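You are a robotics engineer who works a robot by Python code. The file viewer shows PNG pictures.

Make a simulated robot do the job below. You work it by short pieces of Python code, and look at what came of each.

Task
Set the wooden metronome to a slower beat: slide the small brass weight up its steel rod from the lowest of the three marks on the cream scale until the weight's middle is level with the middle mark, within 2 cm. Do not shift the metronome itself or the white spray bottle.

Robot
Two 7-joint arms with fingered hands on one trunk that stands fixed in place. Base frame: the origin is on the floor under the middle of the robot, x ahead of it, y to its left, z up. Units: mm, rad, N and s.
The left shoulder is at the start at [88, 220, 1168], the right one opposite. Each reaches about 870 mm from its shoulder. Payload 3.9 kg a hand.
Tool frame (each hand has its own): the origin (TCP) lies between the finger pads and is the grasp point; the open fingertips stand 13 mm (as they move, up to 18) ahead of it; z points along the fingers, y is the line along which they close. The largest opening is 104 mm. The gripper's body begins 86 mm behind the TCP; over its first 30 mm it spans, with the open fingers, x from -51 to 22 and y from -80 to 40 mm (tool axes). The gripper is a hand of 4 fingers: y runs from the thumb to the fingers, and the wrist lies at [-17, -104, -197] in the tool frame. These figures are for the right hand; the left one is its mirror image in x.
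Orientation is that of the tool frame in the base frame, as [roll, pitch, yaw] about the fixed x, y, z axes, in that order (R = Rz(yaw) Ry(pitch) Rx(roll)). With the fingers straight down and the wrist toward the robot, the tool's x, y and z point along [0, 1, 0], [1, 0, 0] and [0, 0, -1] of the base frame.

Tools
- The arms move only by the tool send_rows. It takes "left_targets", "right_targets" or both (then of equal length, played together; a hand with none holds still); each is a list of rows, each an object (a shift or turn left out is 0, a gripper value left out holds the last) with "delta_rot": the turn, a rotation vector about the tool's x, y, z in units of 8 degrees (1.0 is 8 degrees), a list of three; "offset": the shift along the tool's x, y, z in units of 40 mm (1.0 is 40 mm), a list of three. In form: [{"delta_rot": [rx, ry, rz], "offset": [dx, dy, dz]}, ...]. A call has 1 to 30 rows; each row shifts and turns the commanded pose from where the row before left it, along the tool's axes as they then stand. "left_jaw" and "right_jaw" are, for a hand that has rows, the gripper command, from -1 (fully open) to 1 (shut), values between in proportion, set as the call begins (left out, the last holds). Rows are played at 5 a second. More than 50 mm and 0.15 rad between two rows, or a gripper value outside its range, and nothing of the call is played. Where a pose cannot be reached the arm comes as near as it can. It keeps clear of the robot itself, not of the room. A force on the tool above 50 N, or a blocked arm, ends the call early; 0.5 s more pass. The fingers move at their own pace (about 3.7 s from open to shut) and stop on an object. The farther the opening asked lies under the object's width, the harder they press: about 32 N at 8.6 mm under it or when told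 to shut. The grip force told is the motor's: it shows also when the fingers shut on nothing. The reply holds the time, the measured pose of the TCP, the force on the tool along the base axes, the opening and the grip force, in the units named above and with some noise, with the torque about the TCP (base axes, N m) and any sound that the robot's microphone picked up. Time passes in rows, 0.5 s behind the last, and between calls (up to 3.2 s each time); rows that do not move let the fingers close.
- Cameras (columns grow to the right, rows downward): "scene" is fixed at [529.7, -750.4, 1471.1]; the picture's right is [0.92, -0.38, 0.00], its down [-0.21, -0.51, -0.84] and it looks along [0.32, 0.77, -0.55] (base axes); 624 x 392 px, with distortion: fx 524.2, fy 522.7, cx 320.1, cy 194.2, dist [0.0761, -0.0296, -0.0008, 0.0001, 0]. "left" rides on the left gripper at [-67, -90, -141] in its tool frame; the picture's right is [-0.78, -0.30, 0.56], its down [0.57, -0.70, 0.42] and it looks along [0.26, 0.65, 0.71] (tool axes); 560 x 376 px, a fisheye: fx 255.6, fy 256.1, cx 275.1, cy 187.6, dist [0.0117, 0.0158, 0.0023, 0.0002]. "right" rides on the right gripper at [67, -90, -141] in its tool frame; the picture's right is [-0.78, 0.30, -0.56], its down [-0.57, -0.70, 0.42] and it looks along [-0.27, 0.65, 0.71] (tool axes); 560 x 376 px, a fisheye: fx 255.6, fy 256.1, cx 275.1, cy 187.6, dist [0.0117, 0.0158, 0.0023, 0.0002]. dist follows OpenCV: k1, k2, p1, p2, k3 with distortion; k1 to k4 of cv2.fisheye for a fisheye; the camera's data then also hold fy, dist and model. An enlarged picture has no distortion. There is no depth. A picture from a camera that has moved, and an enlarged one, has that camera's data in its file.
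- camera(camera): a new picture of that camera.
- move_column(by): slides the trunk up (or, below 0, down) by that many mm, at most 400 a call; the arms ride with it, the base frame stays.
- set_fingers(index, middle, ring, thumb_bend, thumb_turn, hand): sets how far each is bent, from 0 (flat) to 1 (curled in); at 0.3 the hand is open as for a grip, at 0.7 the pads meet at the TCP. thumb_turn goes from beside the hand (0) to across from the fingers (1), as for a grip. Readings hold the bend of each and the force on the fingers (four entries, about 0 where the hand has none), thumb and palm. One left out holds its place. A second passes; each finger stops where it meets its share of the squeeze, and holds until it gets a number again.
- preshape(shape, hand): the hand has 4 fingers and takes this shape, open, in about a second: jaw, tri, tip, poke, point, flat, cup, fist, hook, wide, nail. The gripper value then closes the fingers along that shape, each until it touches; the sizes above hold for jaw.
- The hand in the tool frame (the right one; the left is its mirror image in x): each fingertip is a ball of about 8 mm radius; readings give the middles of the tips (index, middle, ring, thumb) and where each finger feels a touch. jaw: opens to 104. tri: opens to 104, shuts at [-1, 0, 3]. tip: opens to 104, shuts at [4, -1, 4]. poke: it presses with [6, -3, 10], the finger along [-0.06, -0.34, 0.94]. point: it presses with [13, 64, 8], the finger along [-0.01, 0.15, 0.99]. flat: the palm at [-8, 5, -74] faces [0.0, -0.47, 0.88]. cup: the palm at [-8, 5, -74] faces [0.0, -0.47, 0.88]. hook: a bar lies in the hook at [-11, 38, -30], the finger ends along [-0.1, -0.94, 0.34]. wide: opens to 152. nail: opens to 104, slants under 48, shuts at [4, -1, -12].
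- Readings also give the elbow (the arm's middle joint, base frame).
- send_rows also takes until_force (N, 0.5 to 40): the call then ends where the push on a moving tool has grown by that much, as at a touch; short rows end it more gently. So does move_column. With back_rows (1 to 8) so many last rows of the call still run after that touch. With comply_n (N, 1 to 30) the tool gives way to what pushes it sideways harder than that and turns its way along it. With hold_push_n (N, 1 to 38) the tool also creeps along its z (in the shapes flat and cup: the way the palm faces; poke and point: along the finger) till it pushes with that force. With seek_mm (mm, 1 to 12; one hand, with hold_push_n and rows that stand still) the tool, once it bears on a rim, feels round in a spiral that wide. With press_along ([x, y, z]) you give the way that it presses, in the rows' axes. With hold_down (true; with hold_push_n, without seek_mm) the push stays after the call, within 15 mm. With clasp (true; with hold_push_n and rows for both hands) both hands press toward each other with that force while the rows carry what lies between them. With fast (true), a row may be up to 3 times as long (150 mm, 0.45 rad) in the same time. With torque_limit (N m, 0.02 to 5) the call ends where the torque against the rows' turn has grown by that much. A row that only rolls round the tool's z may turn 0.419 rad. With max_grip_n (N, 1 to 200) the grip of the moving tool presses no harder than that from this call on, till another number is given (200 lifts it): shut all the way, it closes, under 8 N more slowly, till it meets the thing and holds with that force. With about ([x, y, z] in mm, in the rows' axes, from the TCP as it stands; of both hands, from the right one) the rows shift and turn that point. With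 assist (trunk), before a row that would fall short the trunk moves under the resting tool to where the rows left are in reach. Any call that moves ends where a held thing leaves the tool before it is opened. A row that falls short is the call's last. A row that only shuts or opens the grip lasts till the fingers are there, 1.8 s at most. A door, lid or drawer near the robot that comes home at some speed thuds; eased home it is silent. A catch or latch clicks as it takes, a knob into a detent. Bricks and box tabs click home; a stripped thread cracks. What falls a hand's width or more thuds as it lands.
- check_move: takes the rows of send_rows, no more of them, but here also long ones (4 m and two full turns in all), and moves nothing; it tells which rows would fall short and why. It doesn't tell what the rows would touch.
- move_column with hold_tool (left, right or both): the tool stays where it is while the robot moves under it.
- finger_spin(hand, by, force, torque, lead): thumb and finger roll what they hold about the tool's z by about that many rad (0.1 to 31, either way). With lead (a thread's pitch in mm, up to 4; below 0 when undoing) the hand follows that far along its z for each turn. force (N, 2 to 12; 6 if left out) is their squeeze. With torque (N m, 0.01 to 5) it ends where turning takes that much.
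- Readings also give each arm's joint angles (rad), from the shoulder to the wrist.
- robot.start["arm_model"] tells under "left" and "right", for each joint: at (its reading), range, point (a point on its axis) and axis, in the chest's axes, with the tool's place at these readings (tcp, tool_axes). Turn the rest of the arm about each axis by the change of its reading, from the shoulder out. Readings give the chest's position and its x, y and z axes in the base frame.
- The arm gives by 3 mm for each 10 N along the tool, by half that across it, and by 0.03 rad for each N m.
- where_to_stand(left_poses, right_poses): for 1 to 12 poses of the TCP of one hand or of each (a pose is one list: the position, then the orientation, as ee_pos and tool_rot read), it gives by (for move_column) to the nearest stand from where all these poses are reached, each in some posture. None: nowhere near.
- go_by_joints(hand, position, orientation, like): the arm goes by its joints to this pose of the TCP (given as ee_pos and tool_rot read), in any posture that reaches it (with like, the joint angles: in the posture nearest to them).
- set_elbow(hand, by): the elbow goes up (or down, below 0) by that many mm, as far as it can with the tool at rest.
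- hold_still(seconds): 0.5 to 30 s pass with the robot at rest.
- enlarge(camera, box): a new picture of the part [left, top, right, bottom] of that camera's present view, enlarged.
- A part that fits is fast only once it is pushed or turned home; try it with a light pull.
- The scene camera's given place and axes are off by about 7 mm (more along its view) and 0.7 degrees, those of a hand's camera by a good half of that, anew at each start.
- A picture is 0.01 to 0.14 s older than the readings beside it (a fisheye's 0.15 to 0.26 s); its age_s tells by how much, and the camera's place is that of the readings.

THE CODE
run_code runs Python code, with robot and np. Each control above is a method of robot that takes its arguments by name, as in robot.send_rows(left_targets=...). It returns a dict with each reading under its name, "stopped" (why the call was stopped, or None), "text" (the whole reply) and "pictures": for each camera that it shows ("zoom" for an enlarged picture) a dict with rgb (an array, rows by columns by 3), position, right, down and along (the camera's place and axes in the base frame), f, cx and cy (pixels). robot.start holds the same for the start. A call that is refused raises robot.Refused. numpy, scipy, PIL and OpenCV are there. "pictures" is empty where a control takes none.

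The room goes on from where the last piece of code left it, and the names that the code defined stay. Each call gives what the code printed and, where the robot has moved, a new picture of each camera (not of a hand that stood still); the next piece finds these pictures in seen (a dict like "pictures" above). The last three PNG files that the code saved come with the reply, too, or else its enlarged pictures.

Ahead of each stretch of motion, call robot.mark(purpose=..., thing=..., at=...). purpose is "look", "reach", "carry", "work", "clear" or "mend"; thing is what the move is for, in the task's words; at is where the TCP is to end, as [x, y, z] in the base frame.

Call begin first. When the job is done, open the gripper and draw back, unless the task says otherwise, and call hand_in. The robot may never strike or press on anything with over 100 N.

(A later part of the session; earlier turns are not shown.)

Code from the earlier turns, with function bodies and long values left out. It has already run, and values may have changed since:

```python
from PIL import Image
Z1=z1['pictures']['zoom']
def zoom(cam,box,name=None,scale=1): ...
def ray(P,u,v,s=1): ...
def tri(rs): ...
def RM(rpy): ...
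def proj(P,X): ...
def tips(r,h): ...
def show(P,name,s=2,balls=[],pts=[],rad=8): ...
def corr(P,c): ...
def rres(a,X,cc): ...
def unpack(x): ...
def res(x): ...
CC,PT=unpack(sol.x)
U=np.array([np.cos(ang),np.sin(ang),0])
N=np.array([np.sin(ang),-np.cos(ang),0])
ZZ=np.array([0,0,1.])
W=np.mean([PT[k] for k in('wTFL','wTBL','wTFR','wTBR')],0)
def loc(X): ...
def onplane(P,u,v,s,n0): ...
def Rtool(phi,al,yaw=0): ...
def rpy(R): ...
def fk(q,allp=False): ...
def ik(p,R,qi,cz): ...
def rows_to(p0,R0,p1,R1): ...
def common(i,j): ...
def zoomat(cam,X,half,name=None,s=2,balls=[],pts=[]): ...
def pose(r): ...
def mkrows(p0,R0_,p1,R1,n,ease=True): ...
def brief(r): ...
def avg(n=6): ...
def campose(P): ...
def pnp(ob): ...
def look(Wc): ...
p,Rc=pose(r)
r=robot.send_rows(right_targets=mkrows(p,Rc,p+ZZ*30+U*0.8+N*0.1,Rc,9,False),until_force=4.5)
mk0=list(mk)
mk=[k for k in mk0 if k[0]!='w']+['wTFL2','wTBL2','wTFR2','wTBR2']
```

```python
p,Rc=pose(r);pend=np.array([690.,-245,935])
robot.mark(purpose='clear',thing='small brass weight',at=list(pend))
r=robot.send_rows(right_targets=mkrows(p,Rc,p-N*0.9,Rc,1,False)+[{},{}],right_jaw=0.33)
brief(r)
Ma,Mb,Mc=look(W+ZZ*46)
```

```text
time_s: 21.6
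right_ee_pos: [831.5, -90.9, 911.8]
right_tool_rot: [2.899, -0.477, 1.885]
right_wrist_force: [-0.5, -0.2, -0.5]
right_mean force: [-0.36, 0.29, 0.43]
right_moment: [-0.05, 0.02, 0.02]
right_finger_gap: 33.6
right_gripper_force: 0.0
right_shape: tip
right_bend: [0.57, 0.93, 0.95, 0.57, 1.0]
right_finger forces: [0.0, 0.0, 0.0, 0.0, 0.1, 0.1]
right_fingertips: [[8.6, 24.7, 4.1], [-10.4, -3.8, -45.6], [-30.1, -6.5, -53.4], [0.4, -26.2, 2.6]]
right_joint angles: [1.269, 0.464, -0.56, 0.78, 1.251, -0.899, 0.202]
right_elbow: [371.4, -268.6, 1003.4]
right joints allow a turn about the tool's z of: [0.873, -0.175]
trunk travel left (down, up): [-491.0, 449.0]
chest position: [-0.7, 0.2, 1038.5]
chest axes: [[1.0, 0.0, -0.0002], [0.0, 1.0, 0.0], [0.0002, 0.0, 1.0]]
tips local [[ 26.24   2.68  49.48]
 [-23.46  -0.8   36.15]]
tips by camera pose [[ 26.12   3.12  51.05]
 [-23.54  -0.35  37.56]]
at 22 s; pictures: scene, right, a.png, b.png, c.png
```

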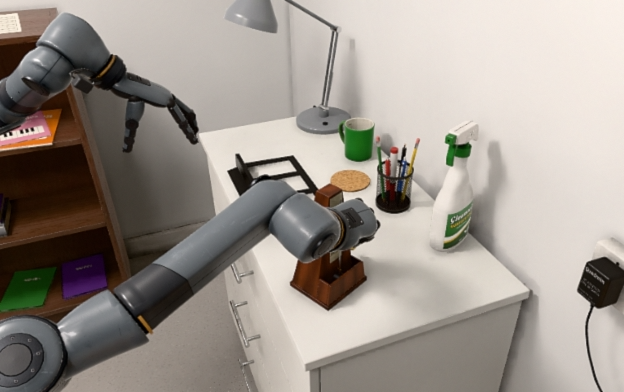

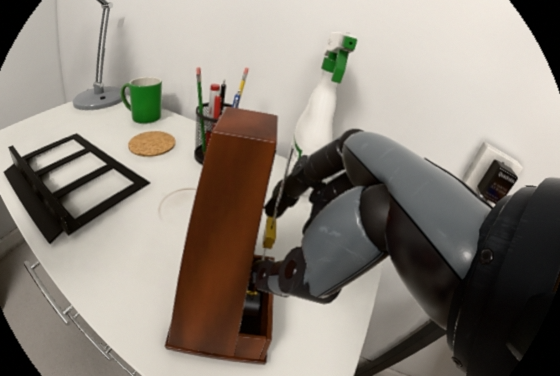

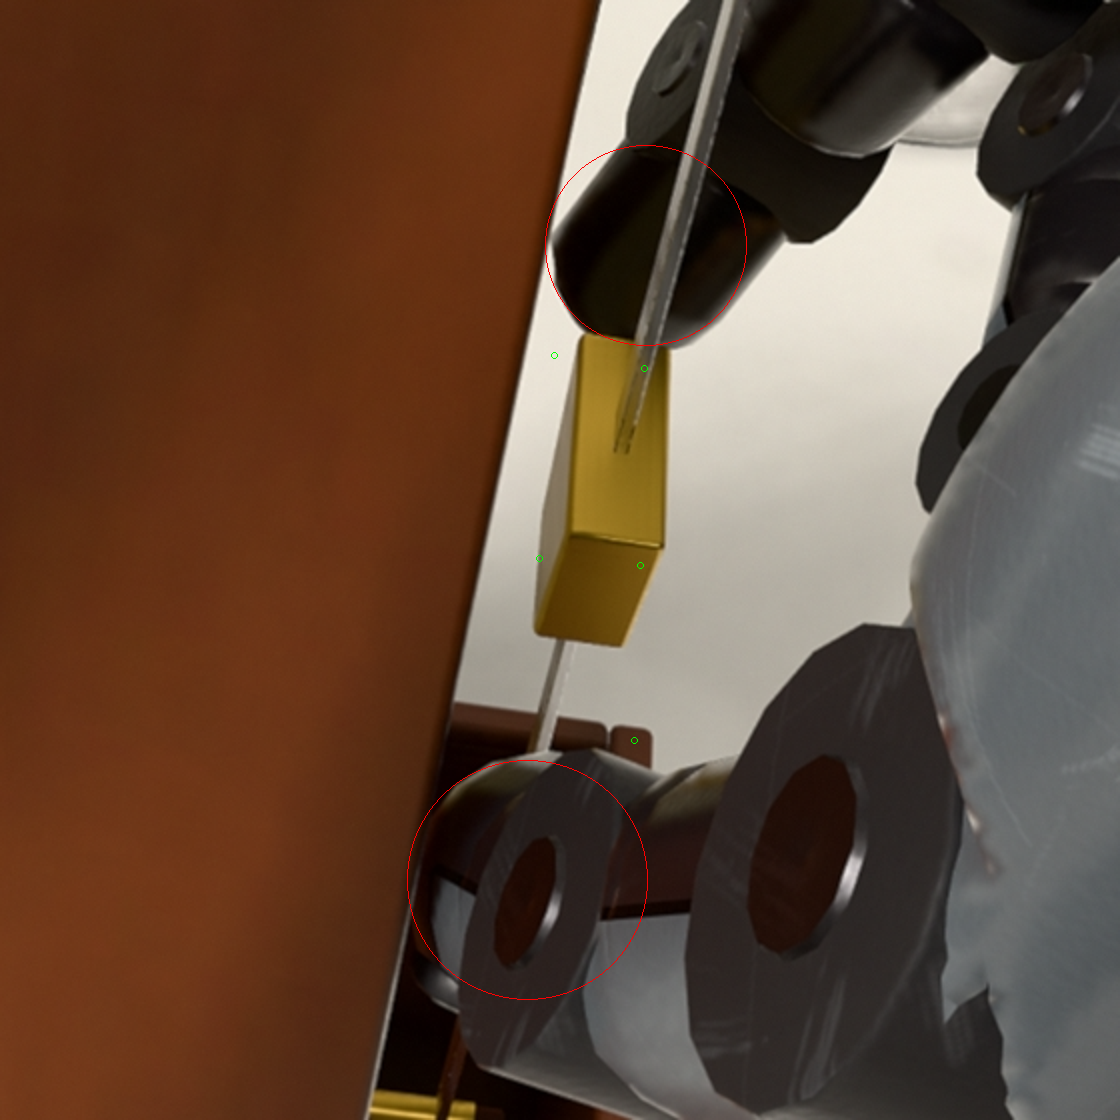

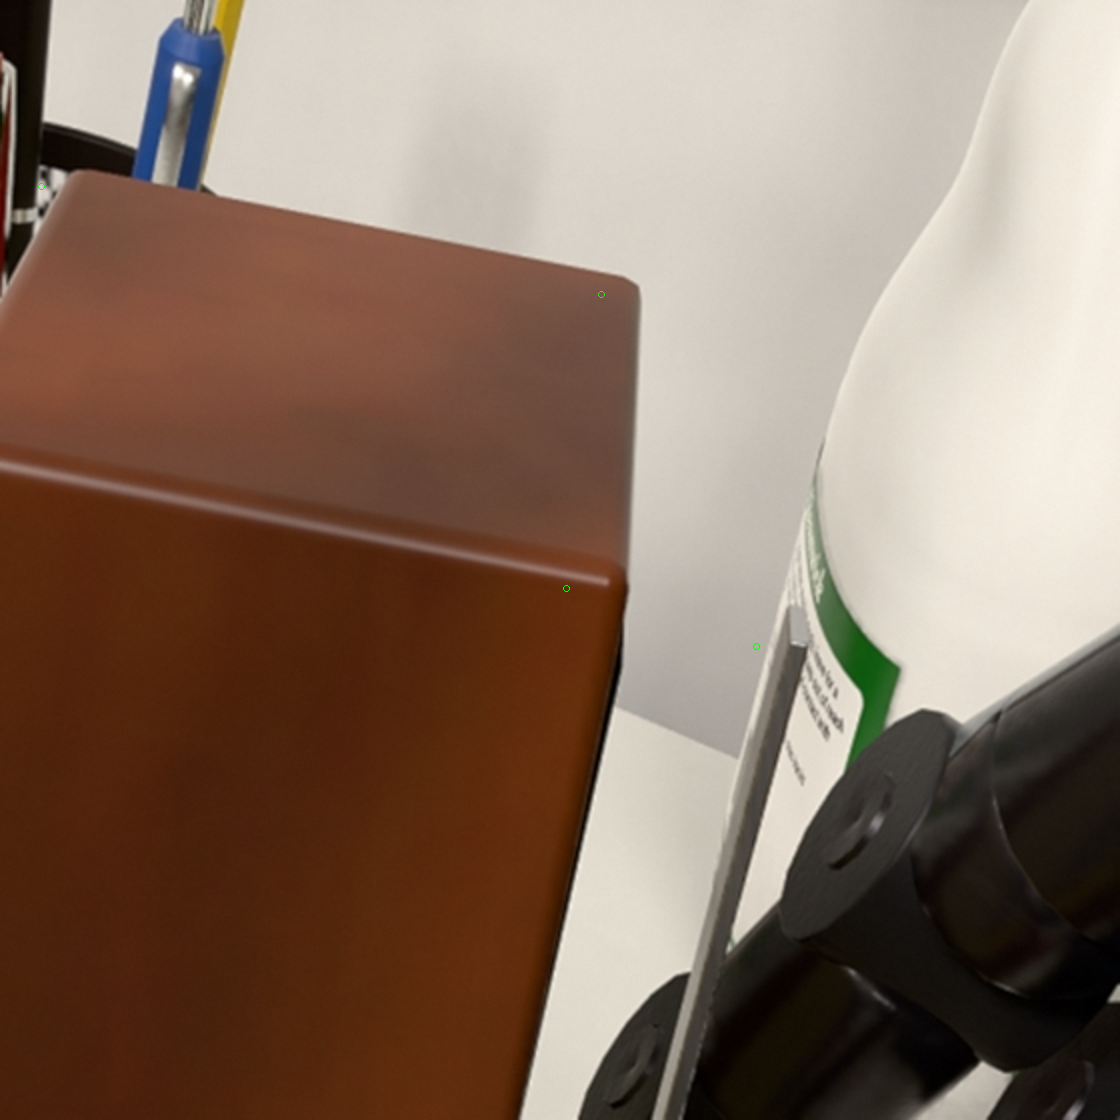

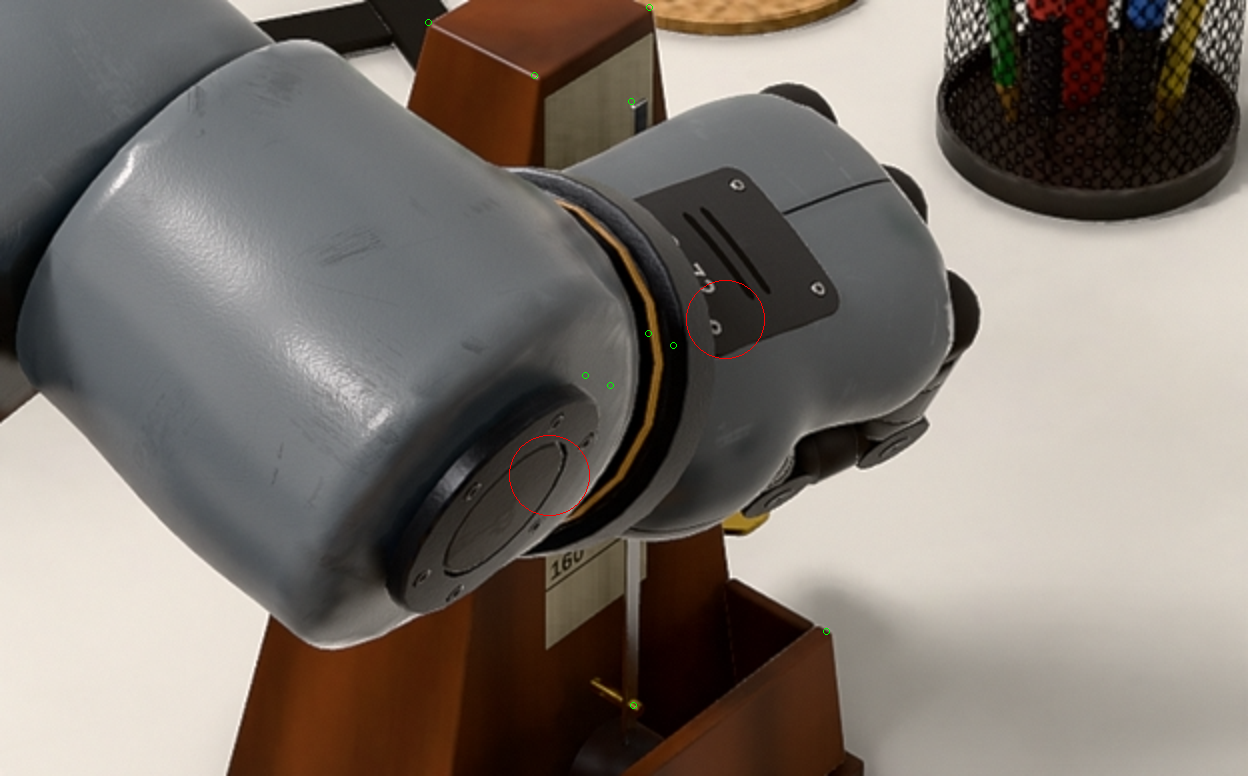

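```python
p,Rc=pose(r)
robot.mark(purpose='clear',thing='small brass weight',at=list(pend))
way=[p+N*5,p+N*14-U*1,p+N*27-U*6+ZZ*1]
rows=[];pa=p
for pb in way: rows.append(rows_to(pa,Rc,pb,Rc));pa=pb
ps=pa;ctrl=ps+np.array([-10,-70,8]);rows2=[]
for i in range(1,11):
    t=i/10;t=.5*t+.5*(3*t*t-2*t**3);pb=(1-t)**2*ps+2*t*(1-t)*ctrl+t*t*pend
    rows2.append(rows_to(pa,Rc,pb,Rc));pa=pb
ck=robot.check_move(right_targets=rows+rows2)['text'];print(ck)
if 'short' not in ck:
    r=robot.send_rows(right_targets=rows)
    if not r['stopped']: r=robot.send_rows(right_targets=rows2,right_jaw=-1)
brief(r)
A2=zoom('scene',[285,215,389,280]);A2['cam']='scene'
Z4=zoom('scene',[270,175,400,315]);B2=zoom('scene',[285,180,389,245])
show(corr(A2,CC['scene']),'a.png',2,pts=[PT[k] for k in mk])
Image.fromarray(np.hstack([Z1['rgb'],Z4['rgb']])).save('b.png')
Image.fromarray(B2['rgb']).resize((1248,776),Image.BICUBIC).save('c.png')
```

```text
every row is in reach
right fingertips at the last pose, as now bent (base frame): [[711.0, -231.0, 943.0], [685.0, -278.0, 971.0], [686.0, -299.0, 968.0], [665.0, -249.0, 929.0]]
time_s: 25.1
right_ee_pos: [691.0, -246.1, 937.0]
right_tool_rot: [2.898, -0.475, 1.882]
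right_wrist_force: [0.2, 0.0, -0.2]
right_moment: [0.01, 0.0, 0.0]
right_finger_gap: 98.2
right_gripper_force: 0.0
right_shape: tip
right_bend: [0.32, 0.93, 0.95, 0.3, 0.98]
right_finger forces: [0.0, 0.0, 0.0, 0.0, 0.1, 0.0]
right_fingertips: [[12.0, 58.4, 3.1], [-10.4, -3.8, -45.6], [-30.1, -6.5, -53.4], [0.7, -59.1, 1.7]]
right_joint angles: [0.709, 0.988, -0.264, 1.635, 1.381, -1.073, 0.365]
right_elbow: [252.3, -435.0, 947.7]
right joints allow a turn about the tool's z of: [2.443, -1.222]
trunk travel left (down, up): [-491.0, 449.0]
chest position: [-0.8, -0.0, 1038.8]
chest axes: [[1.0, -0.0001, -0.0001], [0.0001, 1.0, 0.0001], [0.0001, -0.0001, 1.0]]
tips local [[-134.15   90.06   84.34]
 [-247.42   74.1    55.18]]
None (388, 624, 3) 3129.6 211.1 -124.4
None (388, 624, 3) 1453.9 270.7 53.4
None (388, 624, 3) 3125.7 211.3 84.7
at 25 s; pictures: scene, right, a.png, b.png, c.png
```

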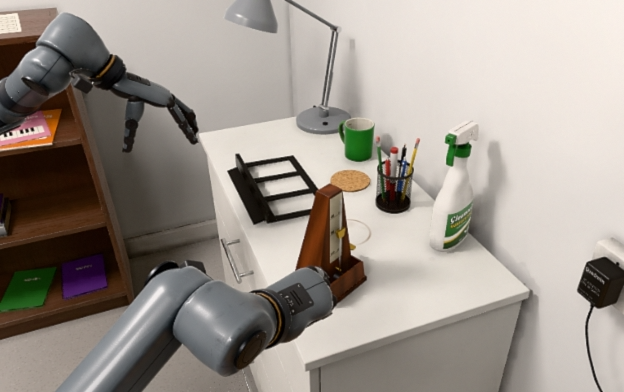

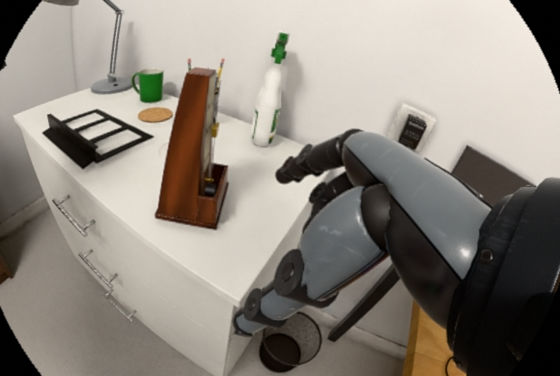

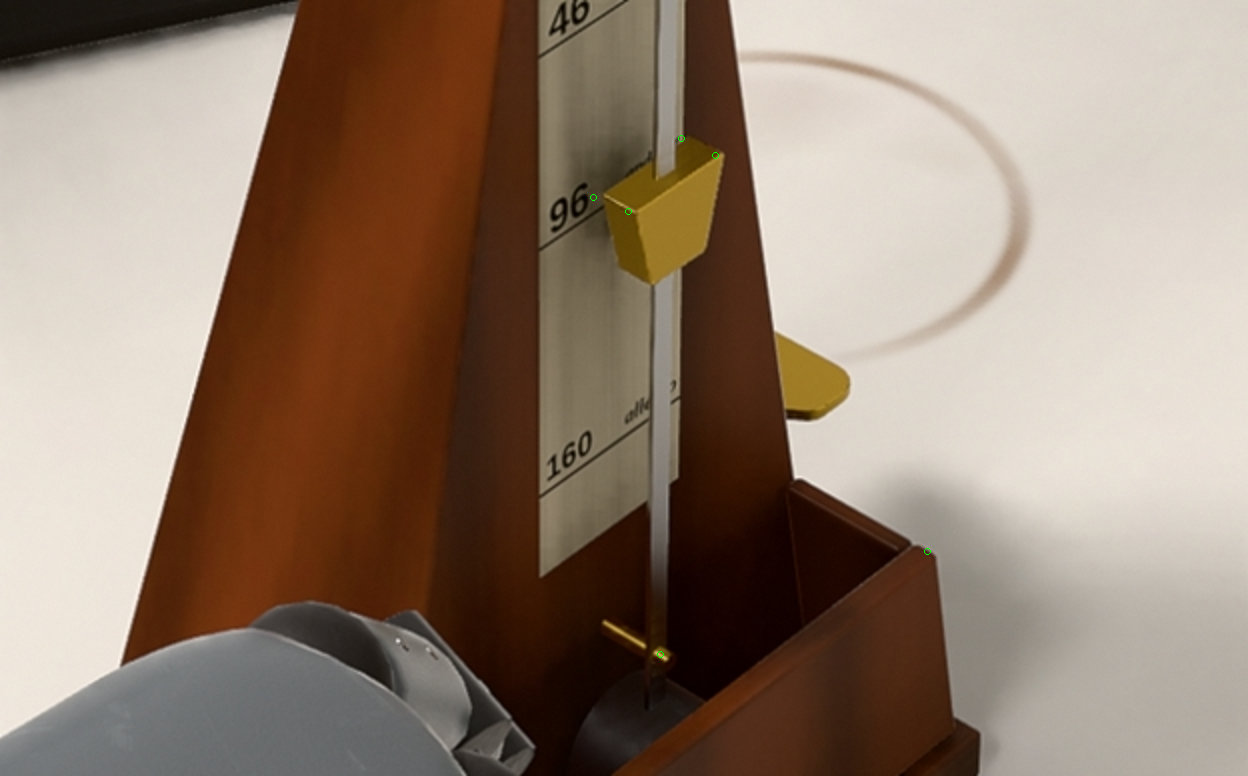

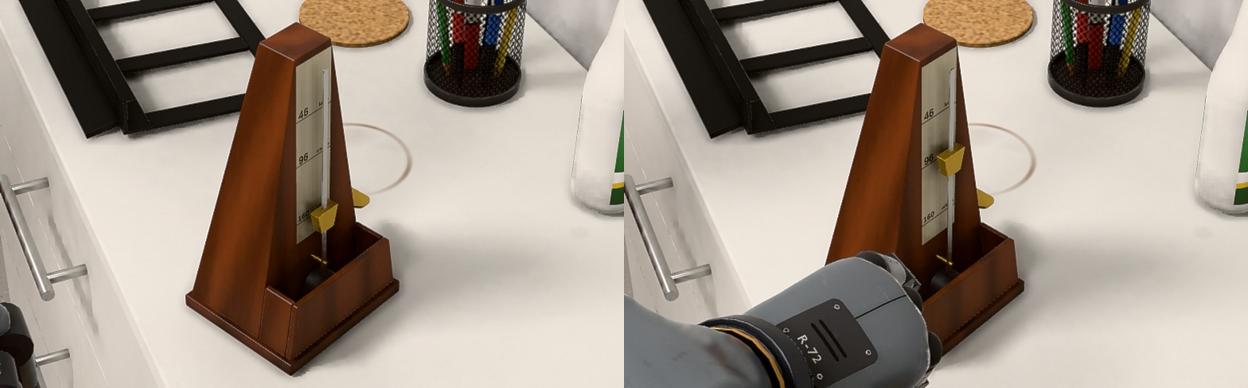

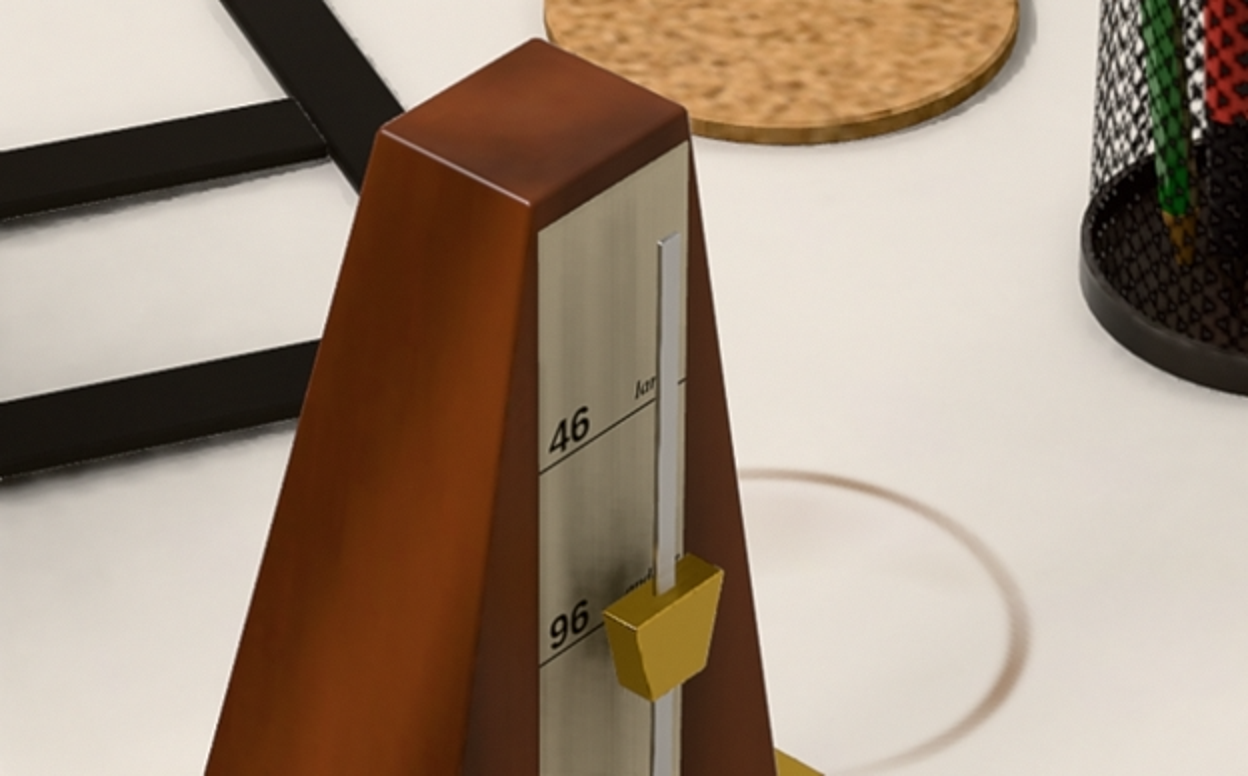

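Request:
hand_in()

```text
Handed in.
```

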